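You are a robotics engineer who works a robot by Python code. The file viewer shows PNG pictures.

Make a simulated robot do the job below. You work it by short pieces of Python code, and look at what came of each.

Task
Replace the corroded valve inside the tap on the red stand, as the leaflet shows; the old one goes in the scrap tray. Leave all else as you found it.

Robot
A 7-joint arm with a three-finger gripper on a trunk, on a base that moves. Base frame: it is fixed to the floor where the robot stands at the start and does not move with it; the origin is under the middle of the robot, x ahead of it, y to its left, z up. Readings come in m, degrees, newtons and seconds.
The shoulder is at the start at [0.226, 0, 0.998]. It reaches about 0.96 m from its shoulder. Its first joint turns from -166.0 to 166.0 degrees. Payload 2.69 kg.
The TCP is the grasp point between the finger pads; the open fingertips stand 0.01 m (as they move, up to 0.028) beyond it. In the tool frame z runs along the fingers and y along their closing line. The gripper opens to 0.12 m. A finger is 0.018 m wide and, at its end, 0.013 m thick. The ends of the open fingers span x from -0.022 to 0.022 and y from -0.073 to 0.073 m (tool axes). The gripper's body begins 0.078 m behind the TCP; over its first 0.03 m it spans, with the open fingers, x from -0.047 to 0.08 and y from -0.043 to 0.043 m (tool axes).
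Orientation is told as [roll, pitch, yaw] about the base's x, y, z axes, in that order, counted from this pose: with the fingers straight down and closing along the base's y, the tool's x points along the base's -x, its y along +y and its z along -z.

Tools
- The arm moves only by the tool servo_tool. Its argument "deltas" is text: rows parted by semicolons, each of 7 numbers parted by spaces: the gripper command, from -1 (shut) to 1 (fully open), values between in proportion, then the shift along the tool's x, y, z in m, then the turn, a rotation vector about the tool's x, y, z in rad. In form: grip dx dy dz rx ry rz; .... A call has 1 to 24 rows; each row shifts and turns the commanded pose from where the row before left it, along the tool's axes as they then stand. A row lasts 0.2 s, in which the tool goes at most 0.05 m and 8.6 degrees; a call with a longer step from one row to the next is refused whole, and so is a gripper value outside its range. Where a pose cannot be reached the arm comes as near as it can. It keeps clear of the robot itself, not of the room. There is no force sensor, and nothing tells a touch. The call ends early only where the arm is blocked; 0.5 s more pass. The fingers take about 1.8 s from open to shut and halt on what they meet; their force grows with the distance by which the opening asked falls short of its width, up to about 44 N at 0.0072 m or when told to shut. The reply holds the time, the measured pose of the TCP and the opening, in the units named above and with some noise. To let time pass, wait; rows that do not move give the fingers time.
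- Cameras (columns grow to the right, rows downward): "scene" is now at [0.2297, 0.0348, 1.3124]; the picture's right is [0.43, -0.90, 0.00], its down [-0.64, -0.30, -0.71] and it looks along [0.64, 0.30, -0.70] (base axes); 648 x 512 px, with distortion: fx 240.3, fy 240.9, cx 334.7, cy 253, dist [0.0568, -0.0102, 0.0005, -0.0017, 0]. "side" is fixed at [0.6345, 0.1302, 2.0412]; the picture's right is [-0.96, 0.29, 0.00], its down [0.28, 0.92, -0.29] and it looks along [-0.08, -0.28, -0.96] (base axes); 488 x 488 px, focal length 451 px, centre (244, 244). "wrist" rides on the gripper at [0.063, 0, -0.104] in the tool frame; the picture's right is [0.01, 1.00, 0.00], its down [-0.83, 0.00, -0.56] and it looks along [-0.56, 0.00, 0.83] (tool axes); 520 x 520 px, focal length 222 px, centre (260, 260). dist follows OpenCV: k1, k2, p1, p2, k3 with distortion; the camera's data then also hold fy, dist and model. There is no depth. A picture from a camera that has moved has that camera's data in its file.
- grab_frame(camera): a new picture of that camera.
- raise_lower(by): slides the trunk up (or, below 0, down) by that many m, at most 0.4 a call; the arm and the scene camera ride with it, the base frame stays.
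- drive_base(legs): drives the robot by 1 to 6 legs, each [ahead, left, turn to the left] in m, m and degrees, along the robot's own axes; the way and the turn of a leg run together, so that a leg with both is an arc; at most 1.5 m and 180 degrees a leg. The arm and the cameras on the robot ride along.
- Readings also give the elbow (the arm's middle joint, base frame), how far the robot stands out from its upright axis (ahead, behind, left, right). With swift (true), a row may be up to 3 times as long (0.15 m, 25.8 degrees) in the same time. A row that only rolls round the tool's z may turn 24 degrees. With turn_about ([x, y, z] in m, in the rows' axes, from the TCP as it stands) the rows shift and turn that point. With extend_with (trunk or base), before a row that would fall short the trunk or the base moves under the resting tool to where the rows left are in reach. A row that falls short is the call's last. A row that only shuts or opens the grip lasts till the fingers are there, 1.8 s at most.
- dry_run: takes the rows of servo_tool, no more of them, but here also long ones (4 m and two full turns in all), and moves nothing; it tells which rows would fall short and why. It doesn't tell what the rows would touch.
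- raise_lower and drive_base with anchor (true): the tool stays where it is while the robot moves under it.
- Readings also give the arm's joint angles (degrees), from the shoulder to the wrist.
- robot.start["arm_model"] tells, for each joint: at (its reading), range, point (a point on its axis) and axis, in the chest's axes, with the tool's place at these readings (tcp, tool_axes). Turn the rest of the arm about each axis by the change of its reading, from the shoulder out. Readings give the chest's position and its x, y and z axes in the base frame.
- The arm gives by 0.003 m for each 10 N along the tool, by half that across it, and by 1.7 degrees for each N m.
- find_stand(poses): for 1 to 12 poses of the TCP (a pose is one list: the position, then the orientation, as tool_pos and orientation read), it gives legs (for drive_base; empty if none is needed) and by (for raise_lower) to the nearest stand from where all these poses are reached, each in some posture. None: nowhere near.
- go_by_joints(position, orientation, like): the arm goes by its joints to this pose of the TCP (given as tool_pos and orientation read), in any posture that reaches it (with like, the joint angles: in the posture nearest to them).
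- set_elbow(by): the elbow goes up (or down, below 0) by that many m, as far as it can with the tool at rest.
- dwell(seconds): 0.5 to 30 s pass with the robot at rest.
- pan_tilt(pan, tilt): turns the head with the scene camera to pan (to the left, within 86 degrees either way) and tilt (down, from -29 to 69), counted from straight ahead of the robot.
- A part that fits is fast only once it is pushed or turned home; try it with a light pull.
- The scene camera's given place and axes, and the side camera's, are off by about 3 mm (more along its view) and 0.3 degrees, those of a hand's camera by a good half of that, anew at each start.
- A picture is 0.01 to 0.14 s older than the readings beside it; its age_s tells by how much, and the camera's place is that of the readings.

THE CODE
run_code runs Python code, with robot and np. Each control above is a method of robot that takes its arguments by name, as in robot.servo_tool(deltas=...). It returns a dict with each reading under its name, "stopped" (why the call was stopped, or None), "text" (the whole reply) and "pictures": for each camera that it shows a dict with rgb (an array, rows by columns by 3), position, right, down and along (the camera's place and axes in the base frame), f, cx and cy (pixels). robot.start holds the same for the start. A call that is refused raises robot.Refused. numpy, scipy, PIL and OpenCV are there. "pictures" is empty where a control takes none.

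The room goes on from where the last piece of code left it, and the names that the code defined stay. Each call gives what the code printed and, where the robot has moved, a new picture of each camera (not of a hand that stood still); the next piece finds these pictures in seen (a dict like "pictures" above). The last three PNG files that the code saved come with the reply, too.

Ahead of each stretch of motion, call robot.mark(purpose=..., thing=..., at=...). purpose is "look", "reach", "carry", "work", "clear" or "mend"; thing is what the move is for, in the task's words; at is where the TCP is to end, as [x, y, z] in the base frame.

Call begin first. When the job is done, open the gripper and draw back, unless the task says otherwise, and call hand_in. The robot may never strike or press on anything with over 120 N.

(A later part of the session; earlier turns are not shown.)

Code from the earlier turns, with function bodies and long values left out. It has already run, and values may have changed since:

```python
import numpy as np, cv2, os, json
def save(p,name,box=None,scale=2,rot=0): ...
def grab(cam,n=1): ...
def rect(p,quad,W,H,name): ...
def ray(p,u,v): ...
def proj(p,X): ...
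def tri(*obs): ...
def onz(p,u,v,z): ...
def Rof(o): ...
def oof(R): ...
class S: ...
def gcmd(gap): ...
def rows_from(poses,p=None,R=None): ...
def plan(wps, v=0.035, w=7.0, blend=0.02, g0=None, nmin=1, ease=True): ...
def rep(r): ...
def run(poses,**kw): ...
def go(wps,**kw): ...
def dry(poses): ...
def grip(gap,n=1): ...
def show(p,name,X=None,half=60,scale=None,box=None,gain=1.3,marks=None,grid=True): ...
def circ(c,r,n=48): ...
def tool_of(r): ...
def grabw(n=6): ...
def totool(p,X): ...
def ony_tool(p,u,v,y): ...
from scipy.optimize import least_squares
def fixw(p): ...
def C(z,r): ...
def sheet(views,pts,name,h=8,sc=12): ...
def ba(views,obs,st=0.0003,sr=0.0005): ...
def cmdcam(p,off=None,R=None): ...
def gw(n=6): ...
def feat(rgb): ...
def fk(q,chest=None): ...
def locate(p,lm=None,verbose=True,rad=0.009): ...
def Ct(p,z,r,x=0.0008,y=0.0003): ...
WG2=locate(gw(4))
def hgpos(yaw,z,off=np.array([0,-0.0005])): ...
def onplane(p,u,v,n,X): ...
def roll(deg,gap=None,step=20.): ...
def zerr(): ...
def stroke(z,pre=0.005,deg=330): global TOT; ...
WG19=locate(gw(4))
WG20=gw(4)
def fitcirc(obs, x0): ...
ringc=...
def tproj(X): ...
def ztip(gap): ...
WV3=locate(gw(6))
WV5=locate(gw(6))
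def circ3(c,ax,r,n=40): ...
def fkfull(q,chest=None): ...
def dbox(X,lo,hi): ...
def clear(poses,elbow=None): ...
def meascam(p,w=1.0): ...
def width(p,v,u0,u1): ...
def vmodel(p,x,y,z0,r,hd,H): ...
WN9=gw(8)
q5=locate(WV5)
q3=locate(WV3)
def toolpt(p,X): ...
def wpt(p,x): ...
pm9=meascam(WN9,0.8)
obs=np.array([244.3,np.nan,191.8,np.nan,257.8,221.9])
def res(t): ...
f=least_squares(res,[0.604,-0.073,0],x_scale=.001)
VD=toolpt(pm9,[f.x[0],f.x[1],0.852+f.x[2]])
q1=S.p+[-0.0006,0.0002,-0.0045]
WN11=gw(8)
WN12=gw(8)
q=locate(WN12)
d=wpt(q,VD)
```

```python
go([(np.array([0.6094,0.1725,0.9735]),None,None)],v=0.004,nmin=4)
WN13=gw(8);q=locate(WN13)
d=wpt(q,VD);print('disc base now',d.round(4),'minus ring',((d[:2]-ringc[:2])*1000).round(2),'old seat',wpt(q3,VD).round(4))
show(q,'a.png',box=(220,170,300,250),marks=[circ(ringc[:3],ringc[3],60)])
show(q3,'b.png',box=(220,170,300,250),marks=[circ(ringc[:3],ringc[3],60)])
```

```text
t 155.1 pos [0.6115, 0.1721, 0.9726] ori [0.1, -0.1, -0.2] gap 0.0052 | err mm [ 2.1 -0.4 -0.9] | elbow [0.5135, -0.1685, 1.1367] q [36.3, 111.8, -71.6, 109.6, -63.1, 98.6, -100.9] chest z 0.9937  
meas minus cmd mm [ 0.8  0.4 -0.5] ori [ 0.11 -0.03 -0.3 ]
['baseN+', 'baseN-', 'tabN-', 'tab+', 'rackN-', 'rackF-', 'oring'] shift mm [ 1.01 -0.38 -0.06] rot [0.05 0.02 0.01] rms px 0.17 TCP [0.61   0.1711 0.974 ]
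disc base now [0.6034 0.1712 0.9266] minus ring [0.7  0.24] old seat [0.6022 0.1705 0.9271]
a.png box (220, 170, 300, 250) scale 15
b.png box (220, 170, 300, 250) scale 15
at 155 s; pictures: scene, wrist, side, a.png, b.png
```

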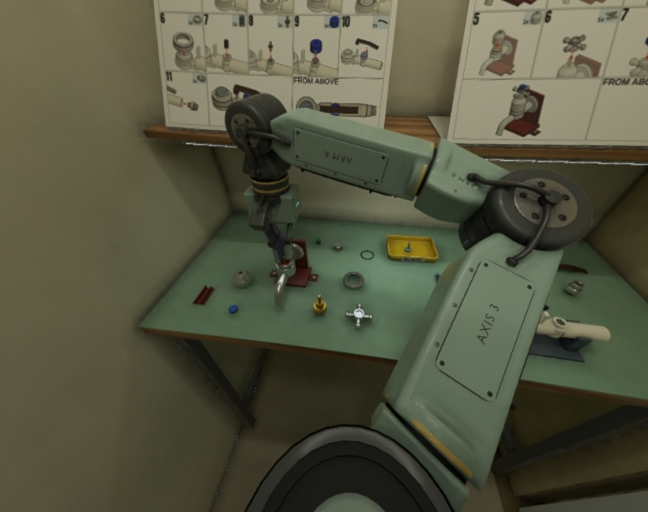

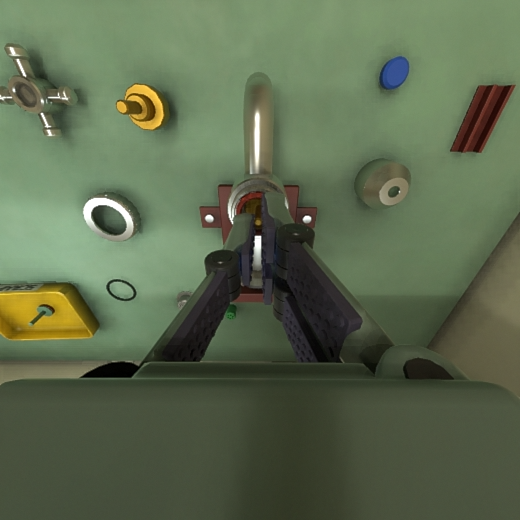

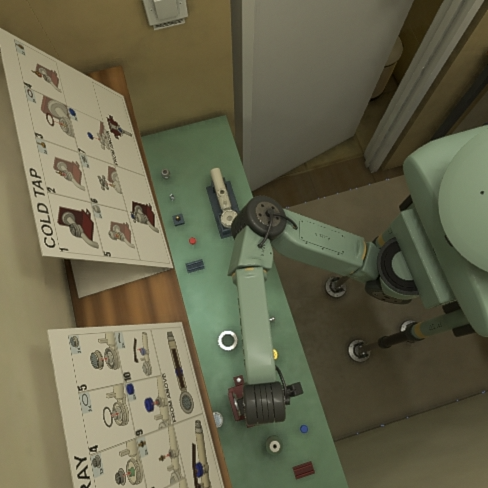

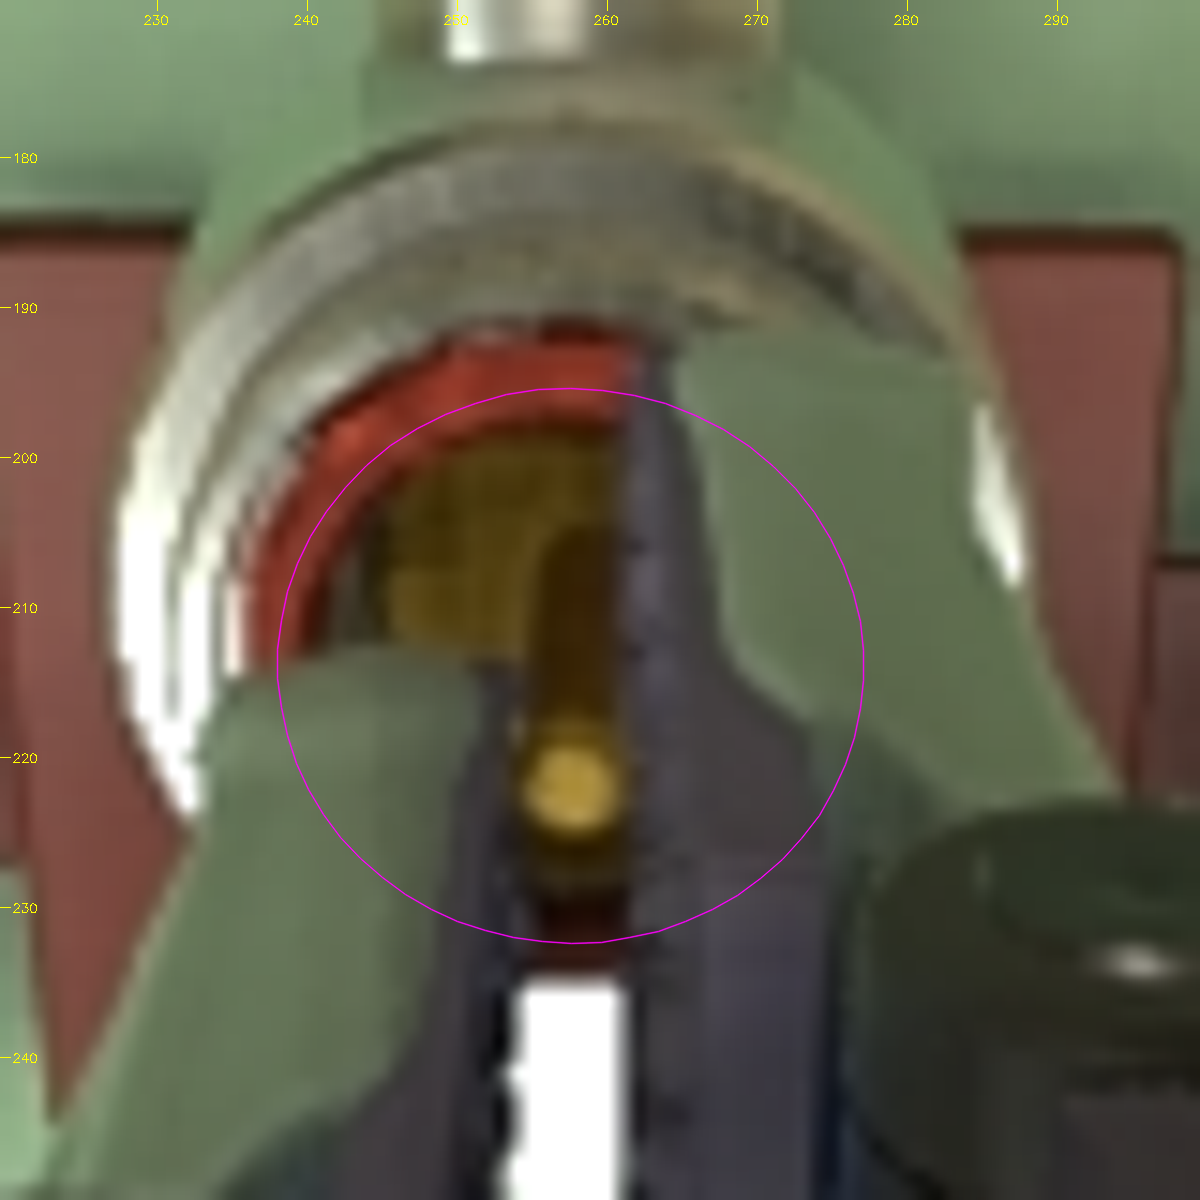

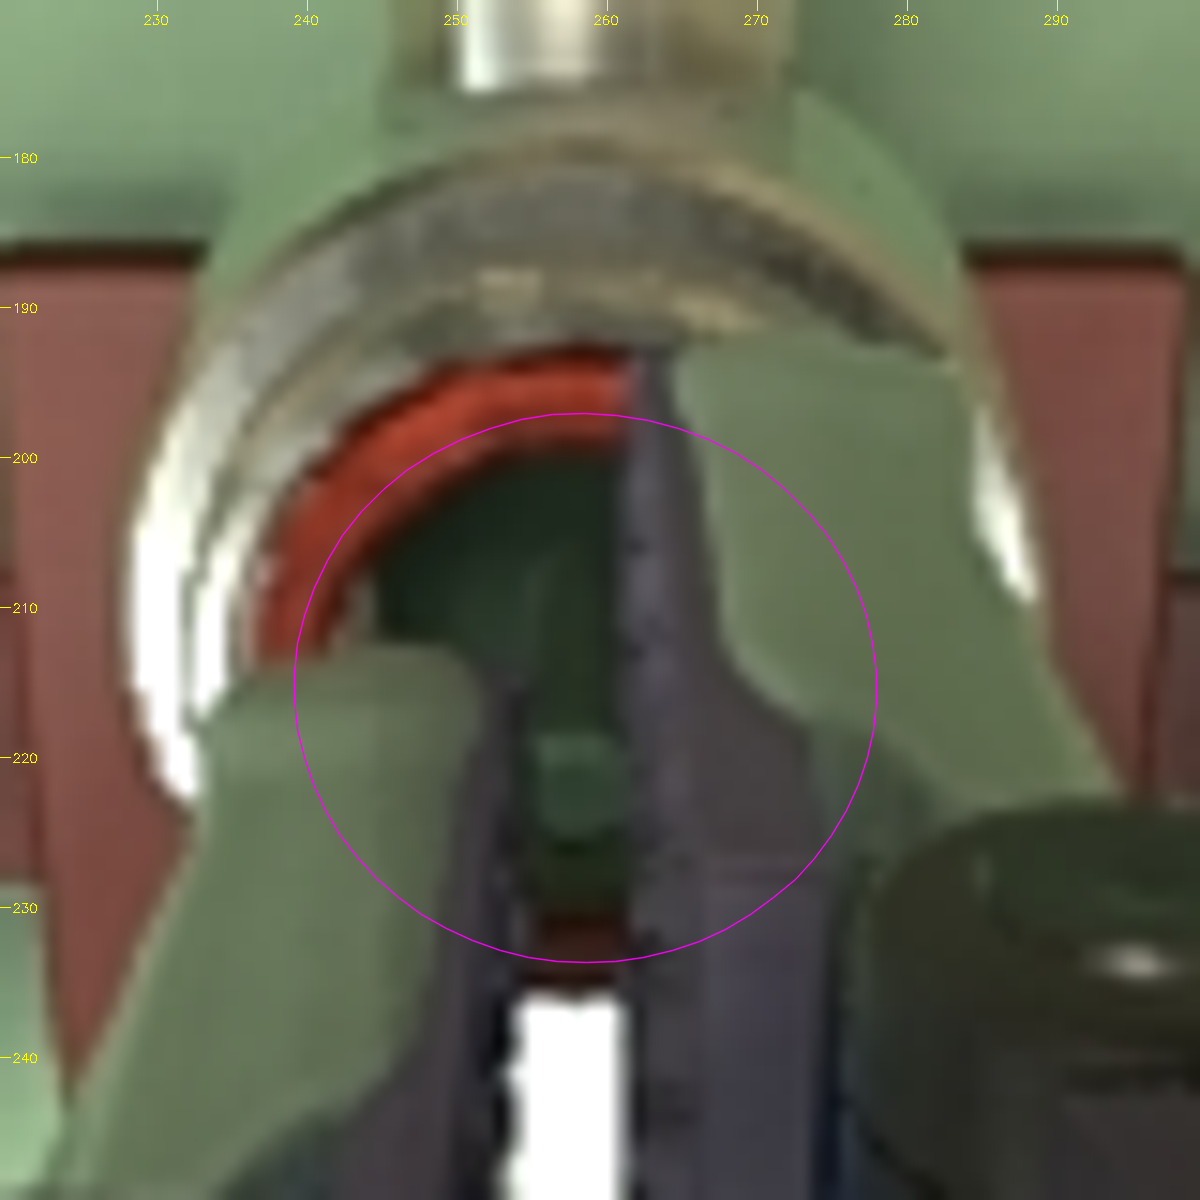

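```python
robot.mark(purpose="clear", thing="new valve", at=[0.609,0.172,0.995])
q0=S.p+[-0.0008,-0.0002,0.0004];R0=S.R.copy()
run([(q0,R0,S.g),(q0,R0,S.g),(q0,R0,gcmd(0.012))]+[(q0+[0,0,dz],R0,gcmd(g)) for dz,g in ((0.002,0.012),(0.007,0.014),(0.014,0.02),(0.020,0.028),(0.022,0.03))])
WN14=gw(8);q=locate(WN14)
show(q,'a.png',box=(220,165,300,245),marks=[circ(ringc[:3],ringc[3],60),[0.6027,0.171,0.954]])
```

```text
t 157.5 pos [0.609, 0.1705, 0.9951] ori [0.1, -0.1, -0.2] gap 0.0296 | err mm [ 0.4 -1.8 -0.8] | elbow [0.5118, -0.1648, 1.146] q [36.2, 113.3, -69.5, 107.7, -61.2, 100.6, -101.4] chest z 0.9937  
meas minus cmd mm [0.2 0.1 0.6] ori [ 0.09 -0.09 -0.22]
['baseN+', 'baseN-', 'tabN-', 'rackN-', 'rackN+', 'rackF-', 'oring'] shift mm [ 0.   -0.54  0.98] rot [0.03 0.02 0.01] rms px 0.19 TCP [0.6082 0.1708 0.9975]
a.png box (220, 165, 300, 245) scale 15
at 158 s; pictures: scene, wrist, side, a.png
```

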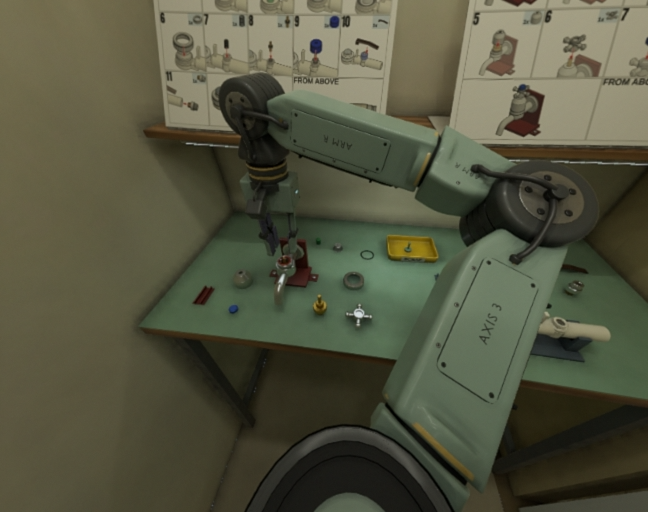

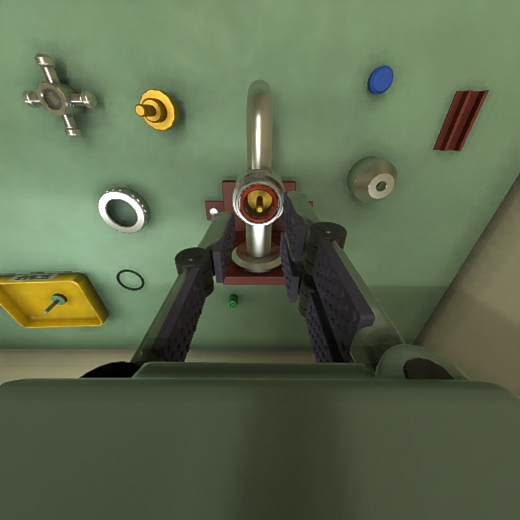

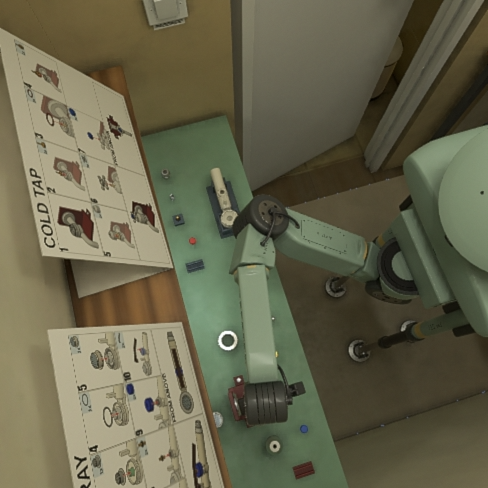

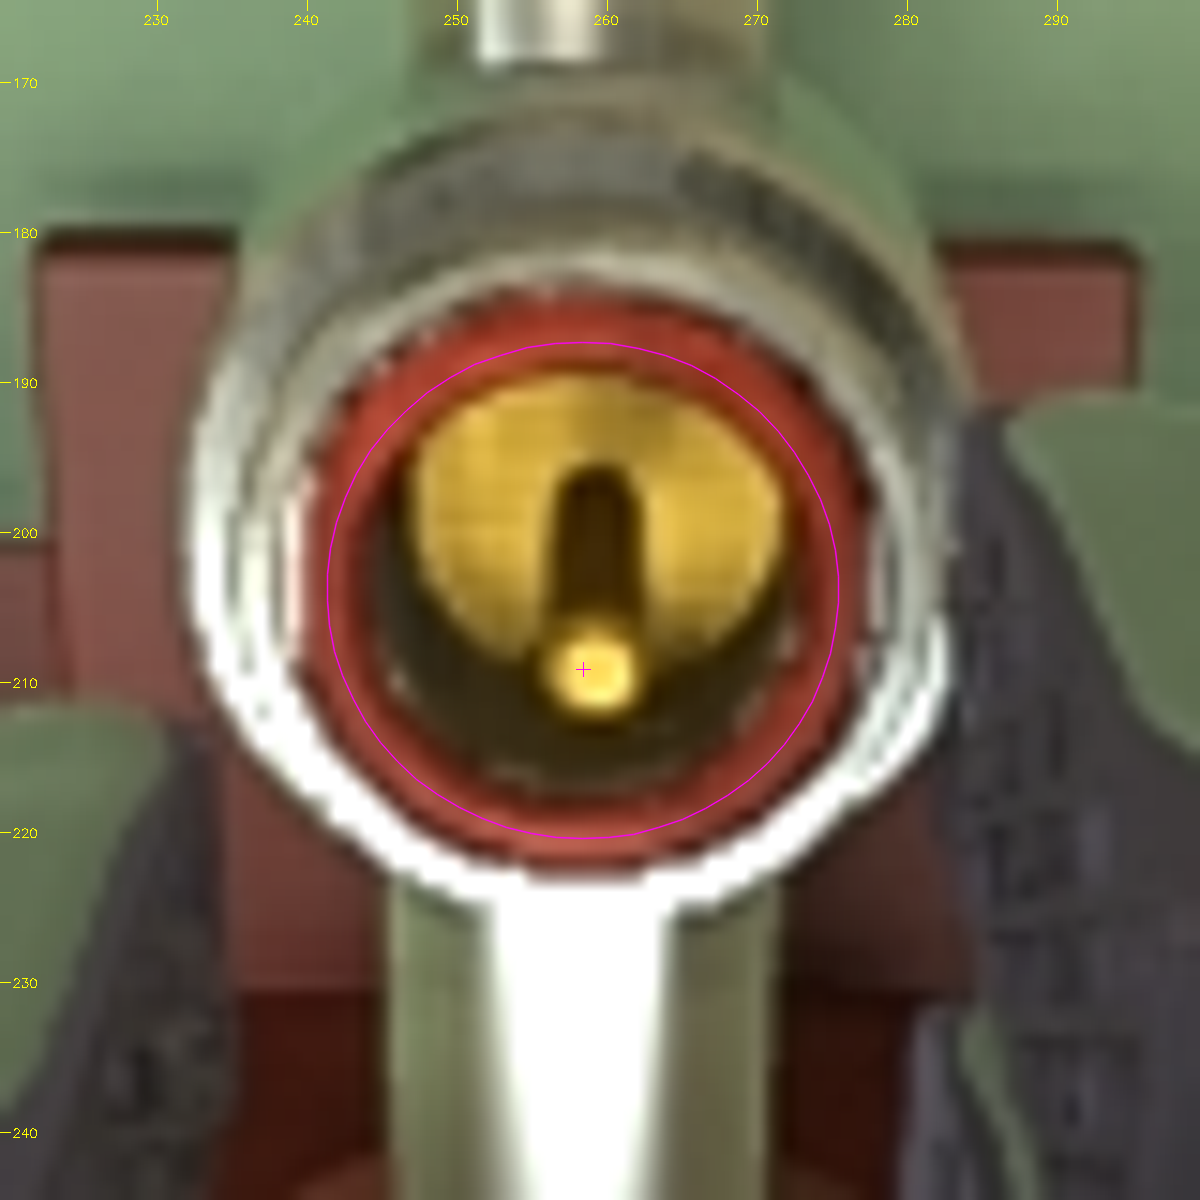

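```python
print('stem top',onz(q,259.2,209.6,0.954))
robot.mark(purpose="reach", thing="headgear", at=[0.548,0.085,0.893])
HG=np.array([0.548,0.085,0.8925])
P=plan([(np.array([0.58,0.125,0.998]),None,0.041),(HG+[0,0,0.075],None,0.041),(HG+[0,0,0.018],None,0.041)],v=0.028,blend=0.025)
P+=[(HG+[0,0,dz],P[-1][1],P[-1][2]) for dz in (0.011,0.006,0.002,0.0)]
for p,R,g in P: print(p.round(4))
run(P)
WG30=gw(8)
show(WG30,'a.png',box=(210,190,310,290))
show(WG20,'b.png',box=(210,190,310,290))
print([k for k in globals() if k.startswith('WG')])
```

```text
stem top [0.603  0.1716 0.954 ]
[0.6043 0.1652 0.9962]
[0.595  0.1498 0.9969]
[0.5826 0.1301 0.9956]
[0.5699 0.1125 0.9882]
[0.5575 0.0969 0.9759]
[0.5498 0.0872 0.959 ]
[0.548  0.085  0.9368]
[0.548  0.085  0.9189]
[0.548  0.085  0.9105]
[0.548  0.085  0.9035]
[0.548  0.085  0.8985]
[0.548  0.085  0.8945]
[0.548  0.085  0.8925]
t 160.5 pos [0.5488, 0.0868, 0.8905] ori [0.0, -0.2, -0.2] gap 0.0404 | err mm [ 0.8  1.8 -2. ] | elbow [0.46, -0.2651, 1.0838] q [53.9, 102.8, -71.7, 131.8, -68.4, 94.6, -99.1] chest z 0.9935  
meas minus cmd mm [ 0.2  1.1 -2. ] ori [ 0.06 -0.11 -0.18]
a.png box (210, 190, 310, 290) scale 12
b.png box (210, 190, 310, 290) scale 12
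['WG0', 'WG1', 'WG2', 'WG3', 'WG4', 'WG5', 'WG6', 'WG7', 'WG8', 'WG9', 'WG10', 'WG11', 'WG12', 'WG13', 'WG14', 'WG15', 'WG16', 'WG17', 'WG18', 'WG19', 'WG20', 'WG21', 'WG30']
at 161 s; pictures: scene, wrist, side, a.png, b.png
```

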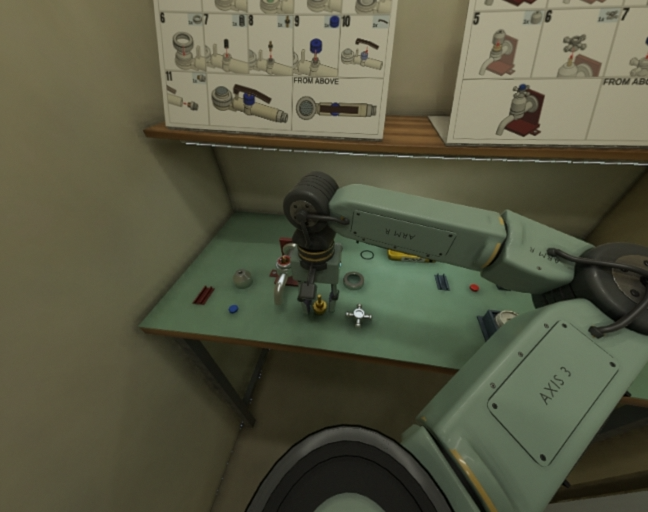

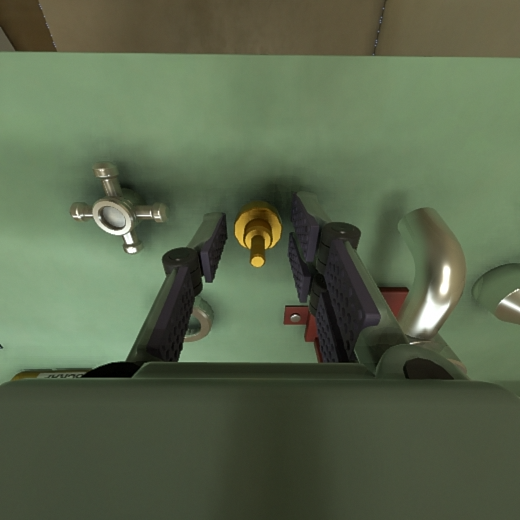

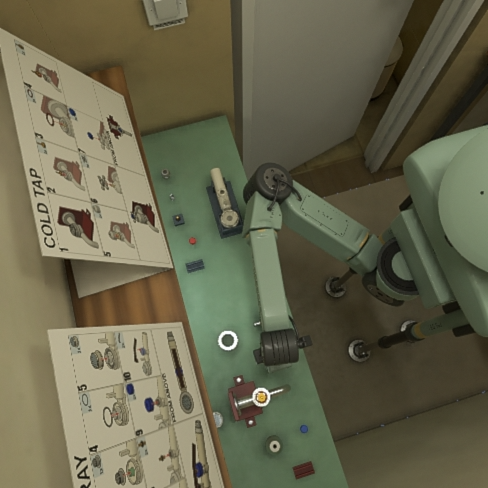

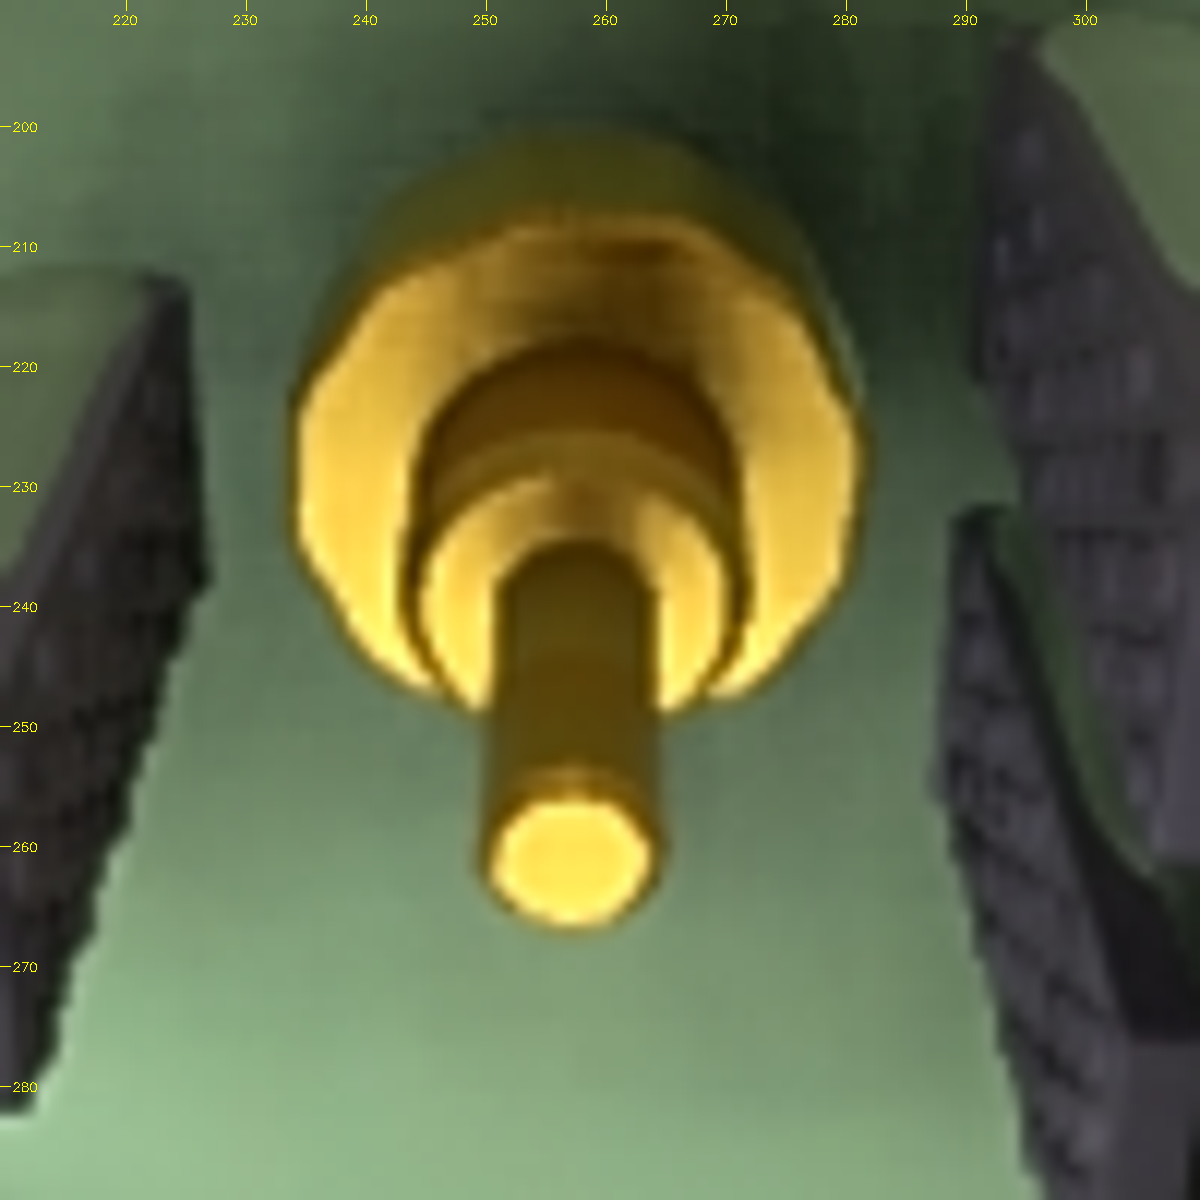

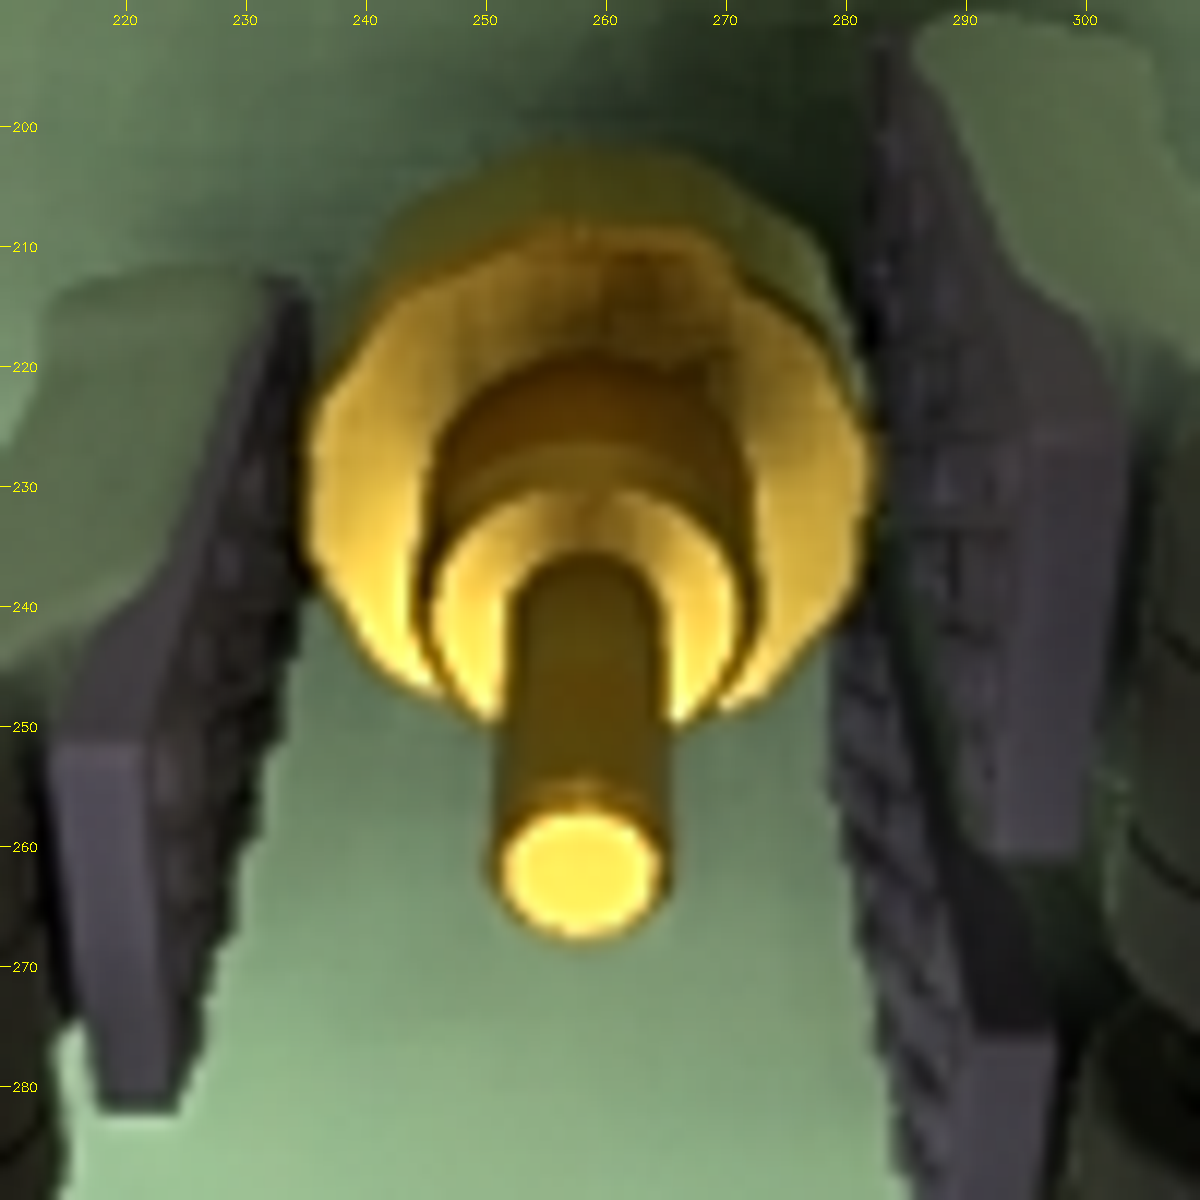

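```python
print(tproj([0,0,-0.016]),tproj([0.001,0,-0.016]),tproj([0,0,-0.017]),tproj([0,0,0.018]))
q0=S.p+[-0.0007,-0.0005,0];R0=S.R.copy()
run([(q0,R0,gcmd(0.035)),(q0,R0,gcmd(0.019))]);grip(0.019)
WG31=gw(8)
show(WG31,'a.png',box=(210,190,310,290))
for k in ['WG0','WG1','WG2','WG3','WG16','WG17','WG18','WG19','WG20']:
    p=globals()[k];print(k,p.get('cmd',np.zeros(3)).round(4),p['tcp'].round(4),oof(p['R']).round(1),p.get('gap'))
```

```text
[257.29966106 265.52157254] [257.30299922 263.80669342] [257.27778471 266.73236125] [257.88267307 233.25365556]
t 161.7 pos [0.5472, 0.0856, 0.8917] ori [0.1, -0.2, -0.2] gap 0.0287 | err mm [-0.1  1.1 -0.8] | elbow [0.4575, -0.2633, 1.0821] q [54.2, 102.7, -71.5, 132.0, -68.4, 94.6, -99.1] chest z 0.9935  
t 162.0 pos [0.5472, 0.0856, 0.8917] ori [0.1, -0.2, -0.2] gap 0.0287 | err mm [-0.1  1.1 -0.8] | elbow [0.4575, -0.2633, 1.0821] q [54.2, 102.7, -71.5, 132.0, -68.4, 94.6, -99.1] chest z 0.9935  
meas minus cmd mm [-0.5  0.6 -1.9] ori [ 0.04 -0.09 -0.16]
a.png box (210, 190, 310, 290) scale 12
WG0 [0.595 0.25  1.02 ] [0.5944 0.2494 1.0204] [ 0.5 -0.2  0.1] 0.0505
WG1 [0.6036 0.1714 1.005 ] [0.6026 0.1702 1.0062] [-0.2 -0.1  0.2] 0.0441
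WG2 [0.6036 0.1716 0.974 ] [0.6027 0.1705 0.9745] [-0.2 -0.1 -0. ] 0.0296
WG3 [0.6036 0.1716 0.982 ] [0.6032 0.1705 0.9756] [-0.1  0.3 -0.2] 0.0296
WG16 [0.6041 0.1723 0.9833] [0.6041 0.1704 0.98  ] [-0.   0.5  0. ] 0.0287
WG17 [0.6041 0.1723 0.9833] [0.6037 0.1713 0.9839] [ 0.1  0.3 70.1] 0.0287
WG18 [0.6041 0.1723 0.9852] [0.6037 0.1713 0.9858] [ 0.2 -0.1 69.9] 0.029
WG19 [0.6041 0.1723 1.022 ] [0.6041 0.1716 1.0224] [ 0.1  0.2 -0.3] 0.029
WG20 [0.548  0.085  0.8915] [0.5476 0.084  0.8921] [ 0.1  0.1 -0.3] 0.029
at 162 s; pictures: scene, wrist, side, a.png
```

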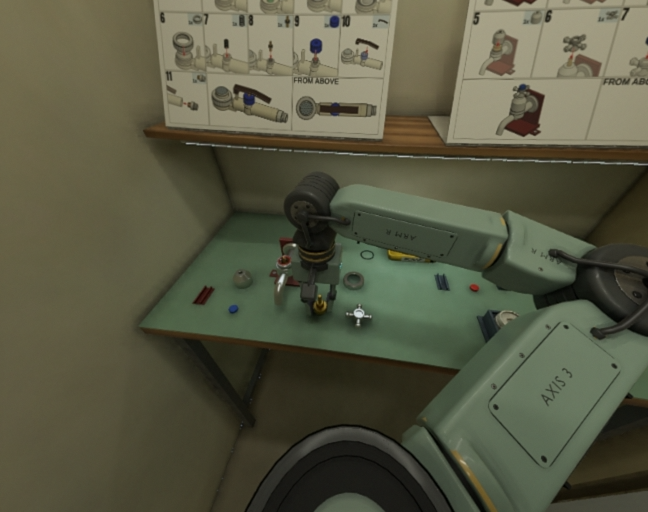

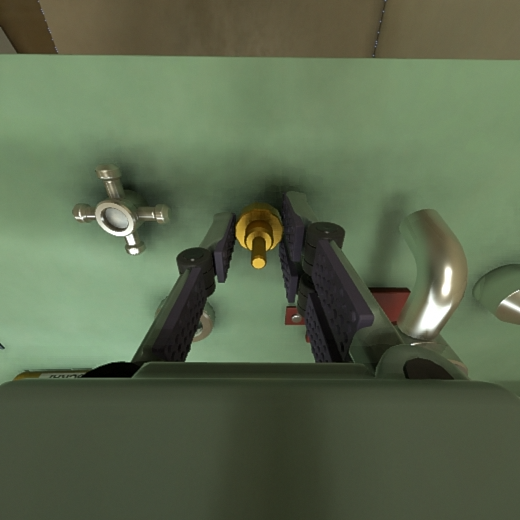

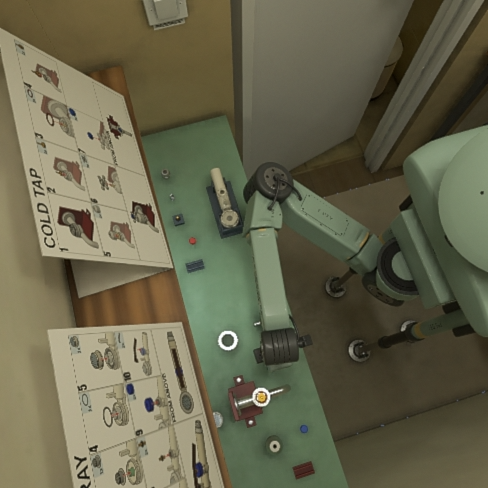

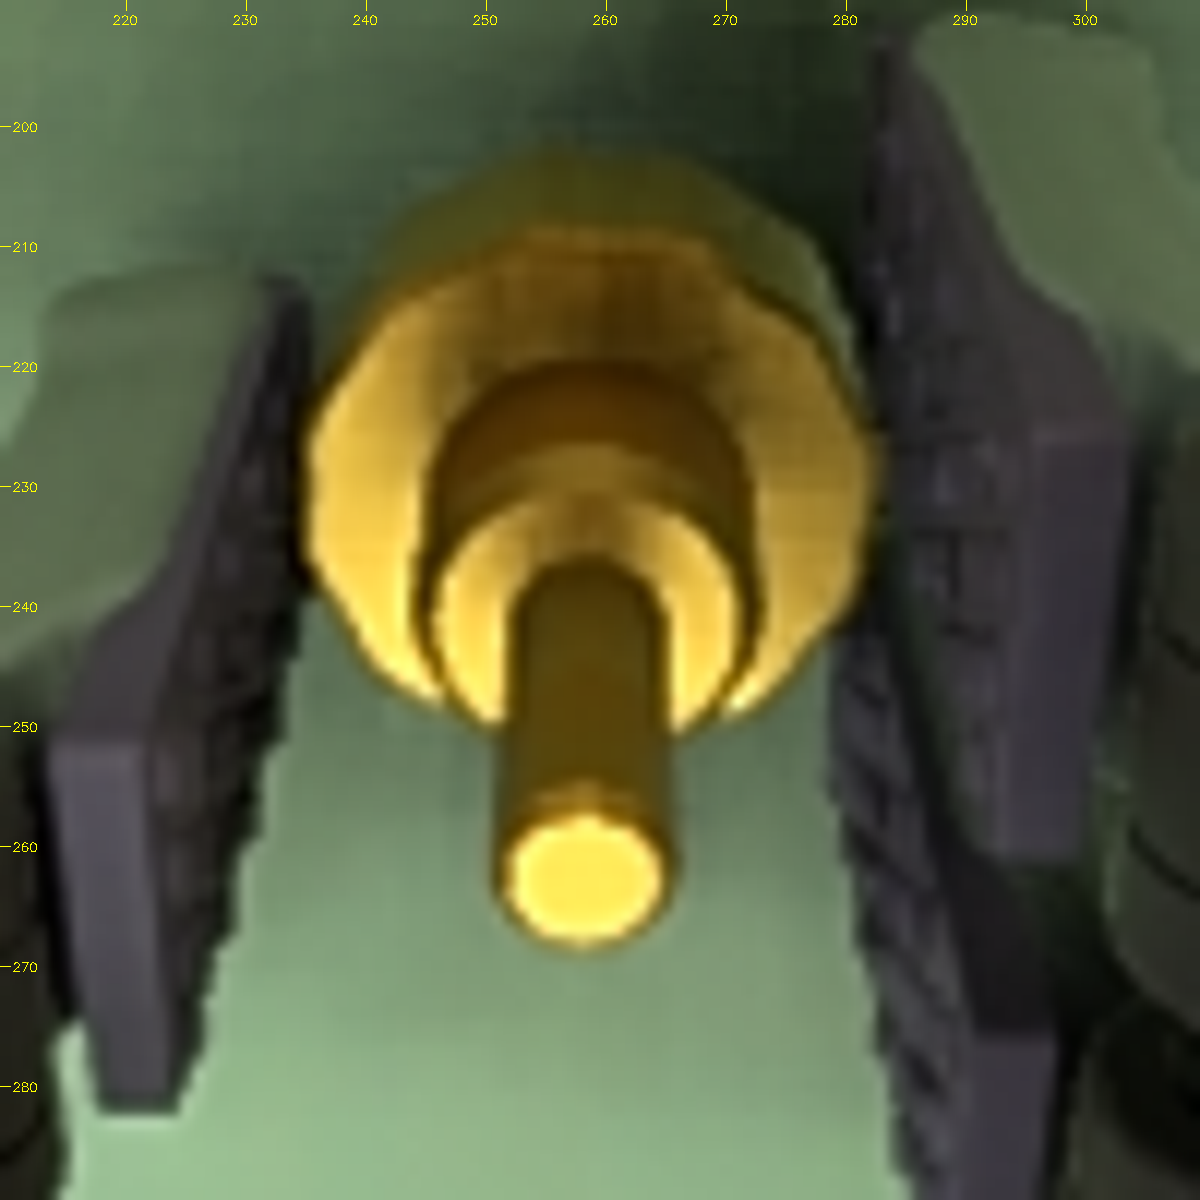

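```python
show(WG2,'a.png',box=(210,190,310,290),marks=[[0.6027,0.171,0.9906]])
show(WG19,'b.png',box=(210,190,310,290))
def blob(p,c,r=9,thr=0.5):
    im=p['rgb'].astype(float).sum(2);u0,v0=int(c[0]),int(c[1]);sub=im[v0-r:v0+r+1,u0-r:u0+r+1]
    big=cv2.resize(sub,None,fx=10,fy=10,interpolation=cv2.INTER_CUBIC);m=big>(big.max()*0.5+np.percentile(big,20)*0.5)*1.0
    n,lab=cv2.connectedComponents(m.astype(np.uint8));m=lab==lab[m.shape[0]//2,m.shape[1]//2]
    yy,xx=np.nonzero(m);return np.array([(xx.min()+xx.max()+1)/20-0.5+u0-r,(yy.min()+yy.max()+1)/20-.5+v0-r,(xx.max()-xx.min()+1)/10,(yy.max()-yy.min()+1)/10])
for k in ['WG2','WG19','WG20','WG31']: print(k,blob(globals()[k],(258,263)))
```

```text
a.png box (210, 190, 310, 290) scale 12
b.png box (210, 190, 310, 290) scale 12
WG2 [257.75 265.55  12.7   10.5 ]
WG19 [257.9  262.45  12.2   10.3 ]
WG20 [257.95 262.45  12.1   10.3 ]
WG31 [258.25 262.85  12.3   10.7 ]
at 162 s; pictures: a.png, b.png
```

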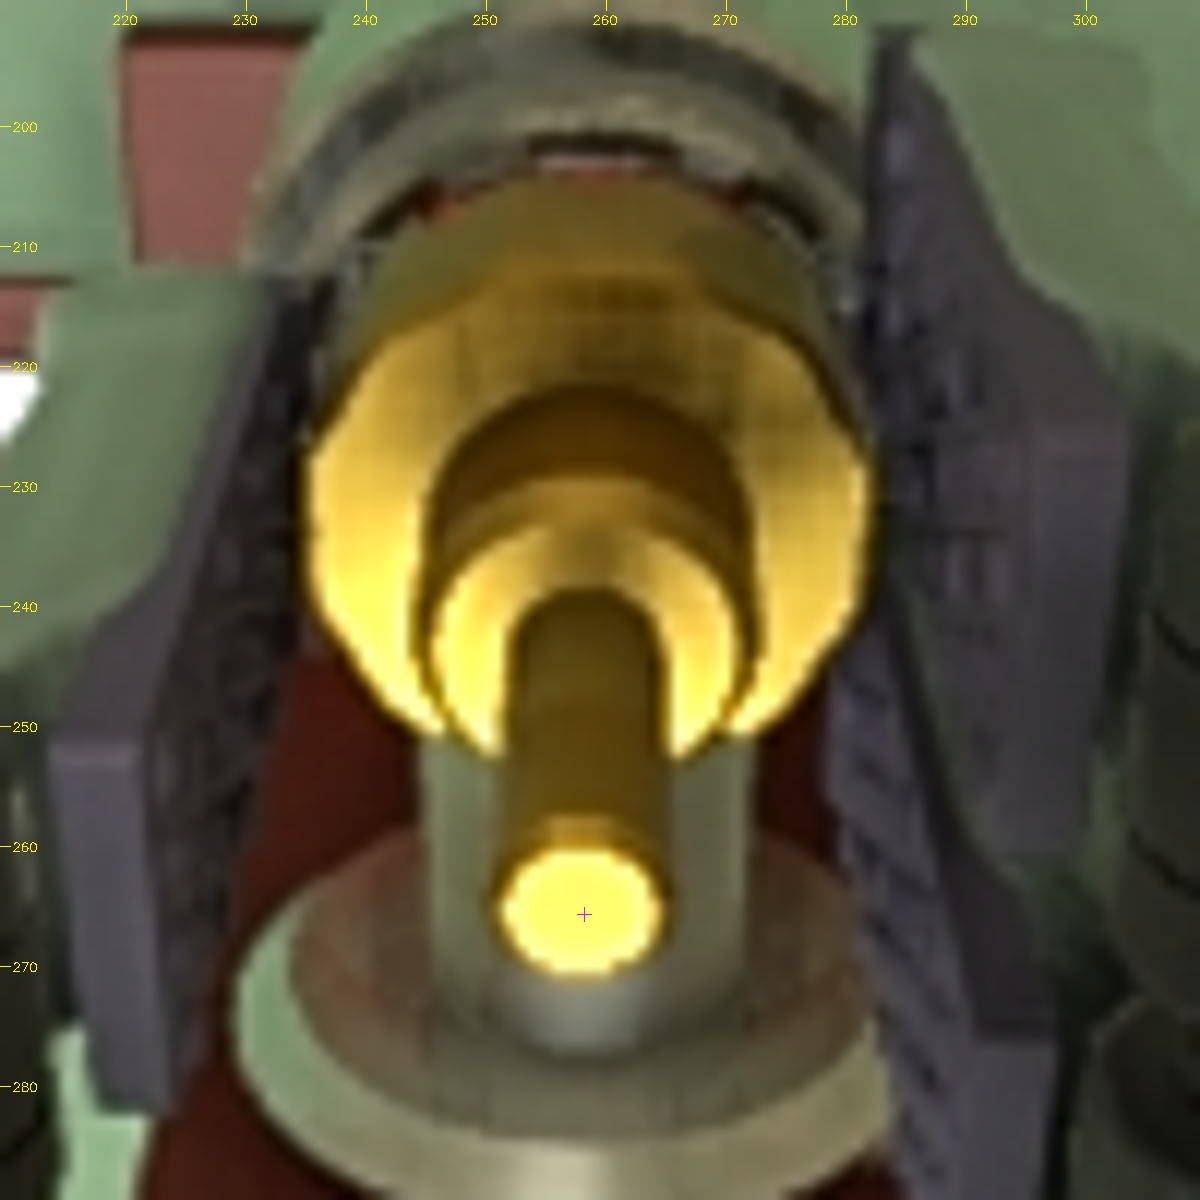

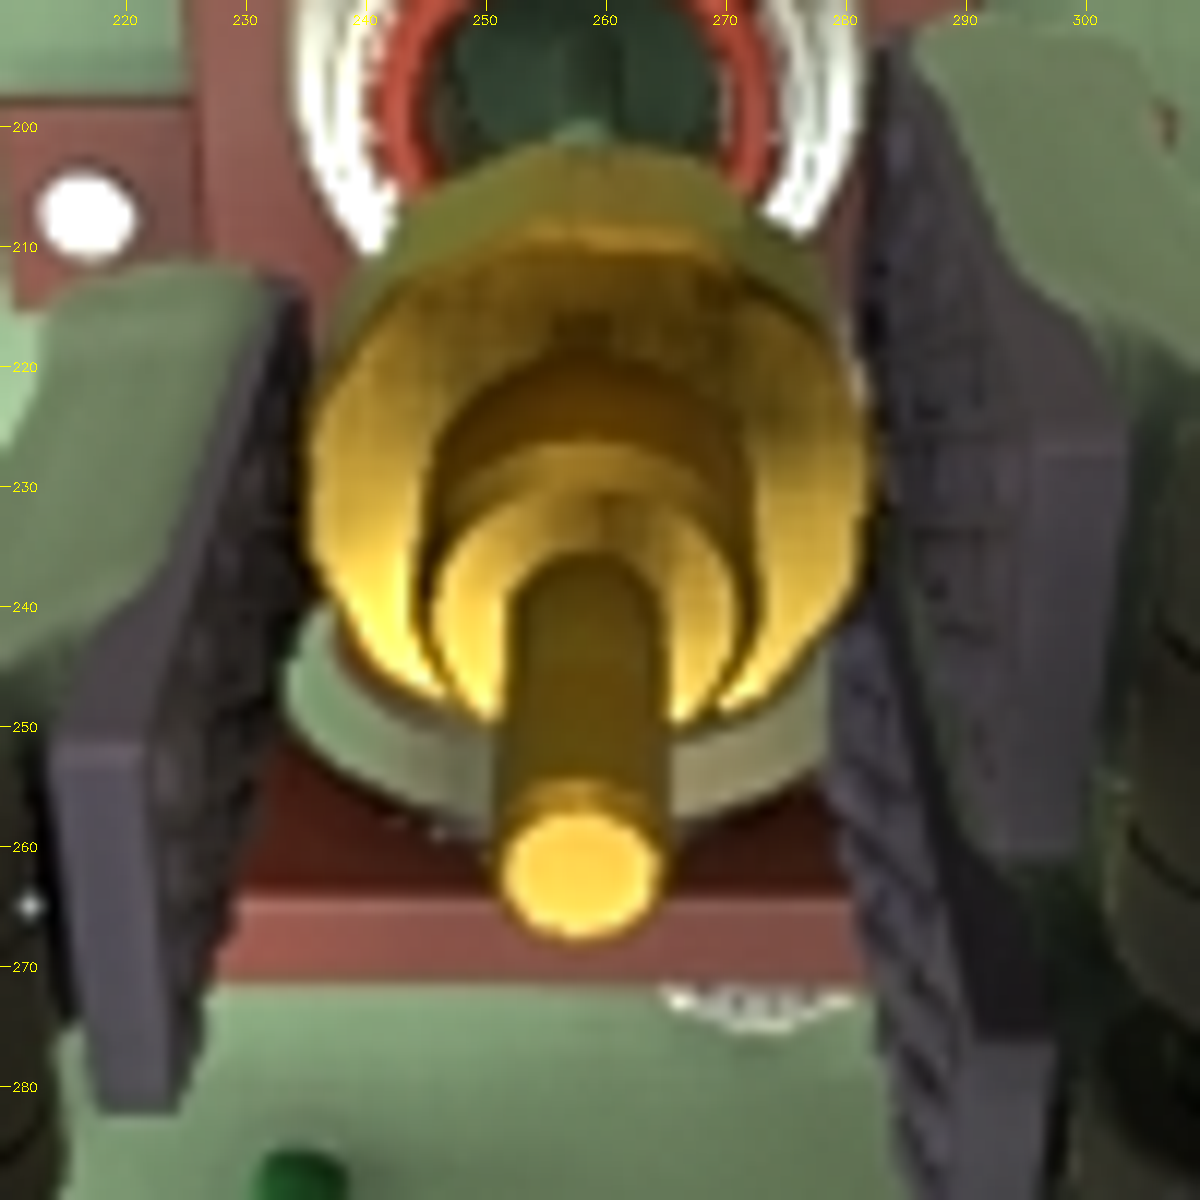

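```python
robot.mark(purpose="carry", thing="headgear (onto the tap body)", at=[0.604,0.172,0.981])
HH=np.array([0.6042,0.1723,0.998])
P=plan([(S.p+[0,0,0.085],None,None),(np.array([0.575,0.125,1.018]),None,None),(HH+[0,0,0.022],None,None),(HH+[0,0,0.012],None,None)],v=0.028,blend=0.025)
P+=[(HH+[0,0,dz],P[-1][1],P[-1][2]) for dz in (0.008,0.004,0.0015,0.0)]
for p,R,g in P: print(p.round(4))
run(P)
WG32=gw(8);q=locate(WG32)
HB=np.array([0.0013,0.0006,0.040])
d=wpt(q,HB);print('stub end',d.round(4),((d[:2]-[0.6028,0.1712])*1000).round(2),blob(WG32,(258,263)))
show(q,'a.png',box=(210,170,310,280),marks=[circ(ringc[:3],ringc[3],60),circ(d,0.0098,60)])
```

```text
[0.5473 0.0845 0.9016]
[0.5473 0.0845 0.9212]
[0.5473 0.0845 0.9474]
[0.5492 0.0873 0.9719]
[0.557  0.0986 0.9916]
[0.5684 0.1154 1.0077]
[0.5808 0.1346 1.0172]
[0.5944 0.1564 1.0193]
[0.6037 0.1716 1.0183]
[0.6042 0.1723 1.01  ]
[0.6042 0.1723 1.006 ]
[0.6042 0.1723 1.002 ]
[0.6042 0.1723 0.9995]
[0.6042 0.1723 0.998 ]
t 165.1 pos [0.6042, 0.1718, 0.9957] ori [0.1, -0.2, -0.3] gap 0.0287 | err mm [ 0.  -0.5 -2.3] | elbow [0.5078, -0.1656, 1.1482] q [36.4, 113.6, -69.2, 108.3, -60.9, 100.4, -100.8] chest z 0.9933  
meas minus cmd mm [-0.7  0.3 -1.5] ori [-0.04 -0.11 -0.2 ]
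['baseN+', 'baseN-', 'tabN-', 'rackN-', 'rackN+', 'rackF-', 'oring', 'pl-'] shift mm [ 0.44 -0.13 -1.14] rot [ 0.1   0.   -0.04] rms px 0.5 TCP [0.6042 0.1712 0.9975]
stub end [0.603  0.1718 0.9575] [0.22 0.62] [258.2 262.8  12.4  10.6]
a.png box (210, 170, 310, 280) scale 12
at 165 s; pictures: scene, wrist, side, a.png
```

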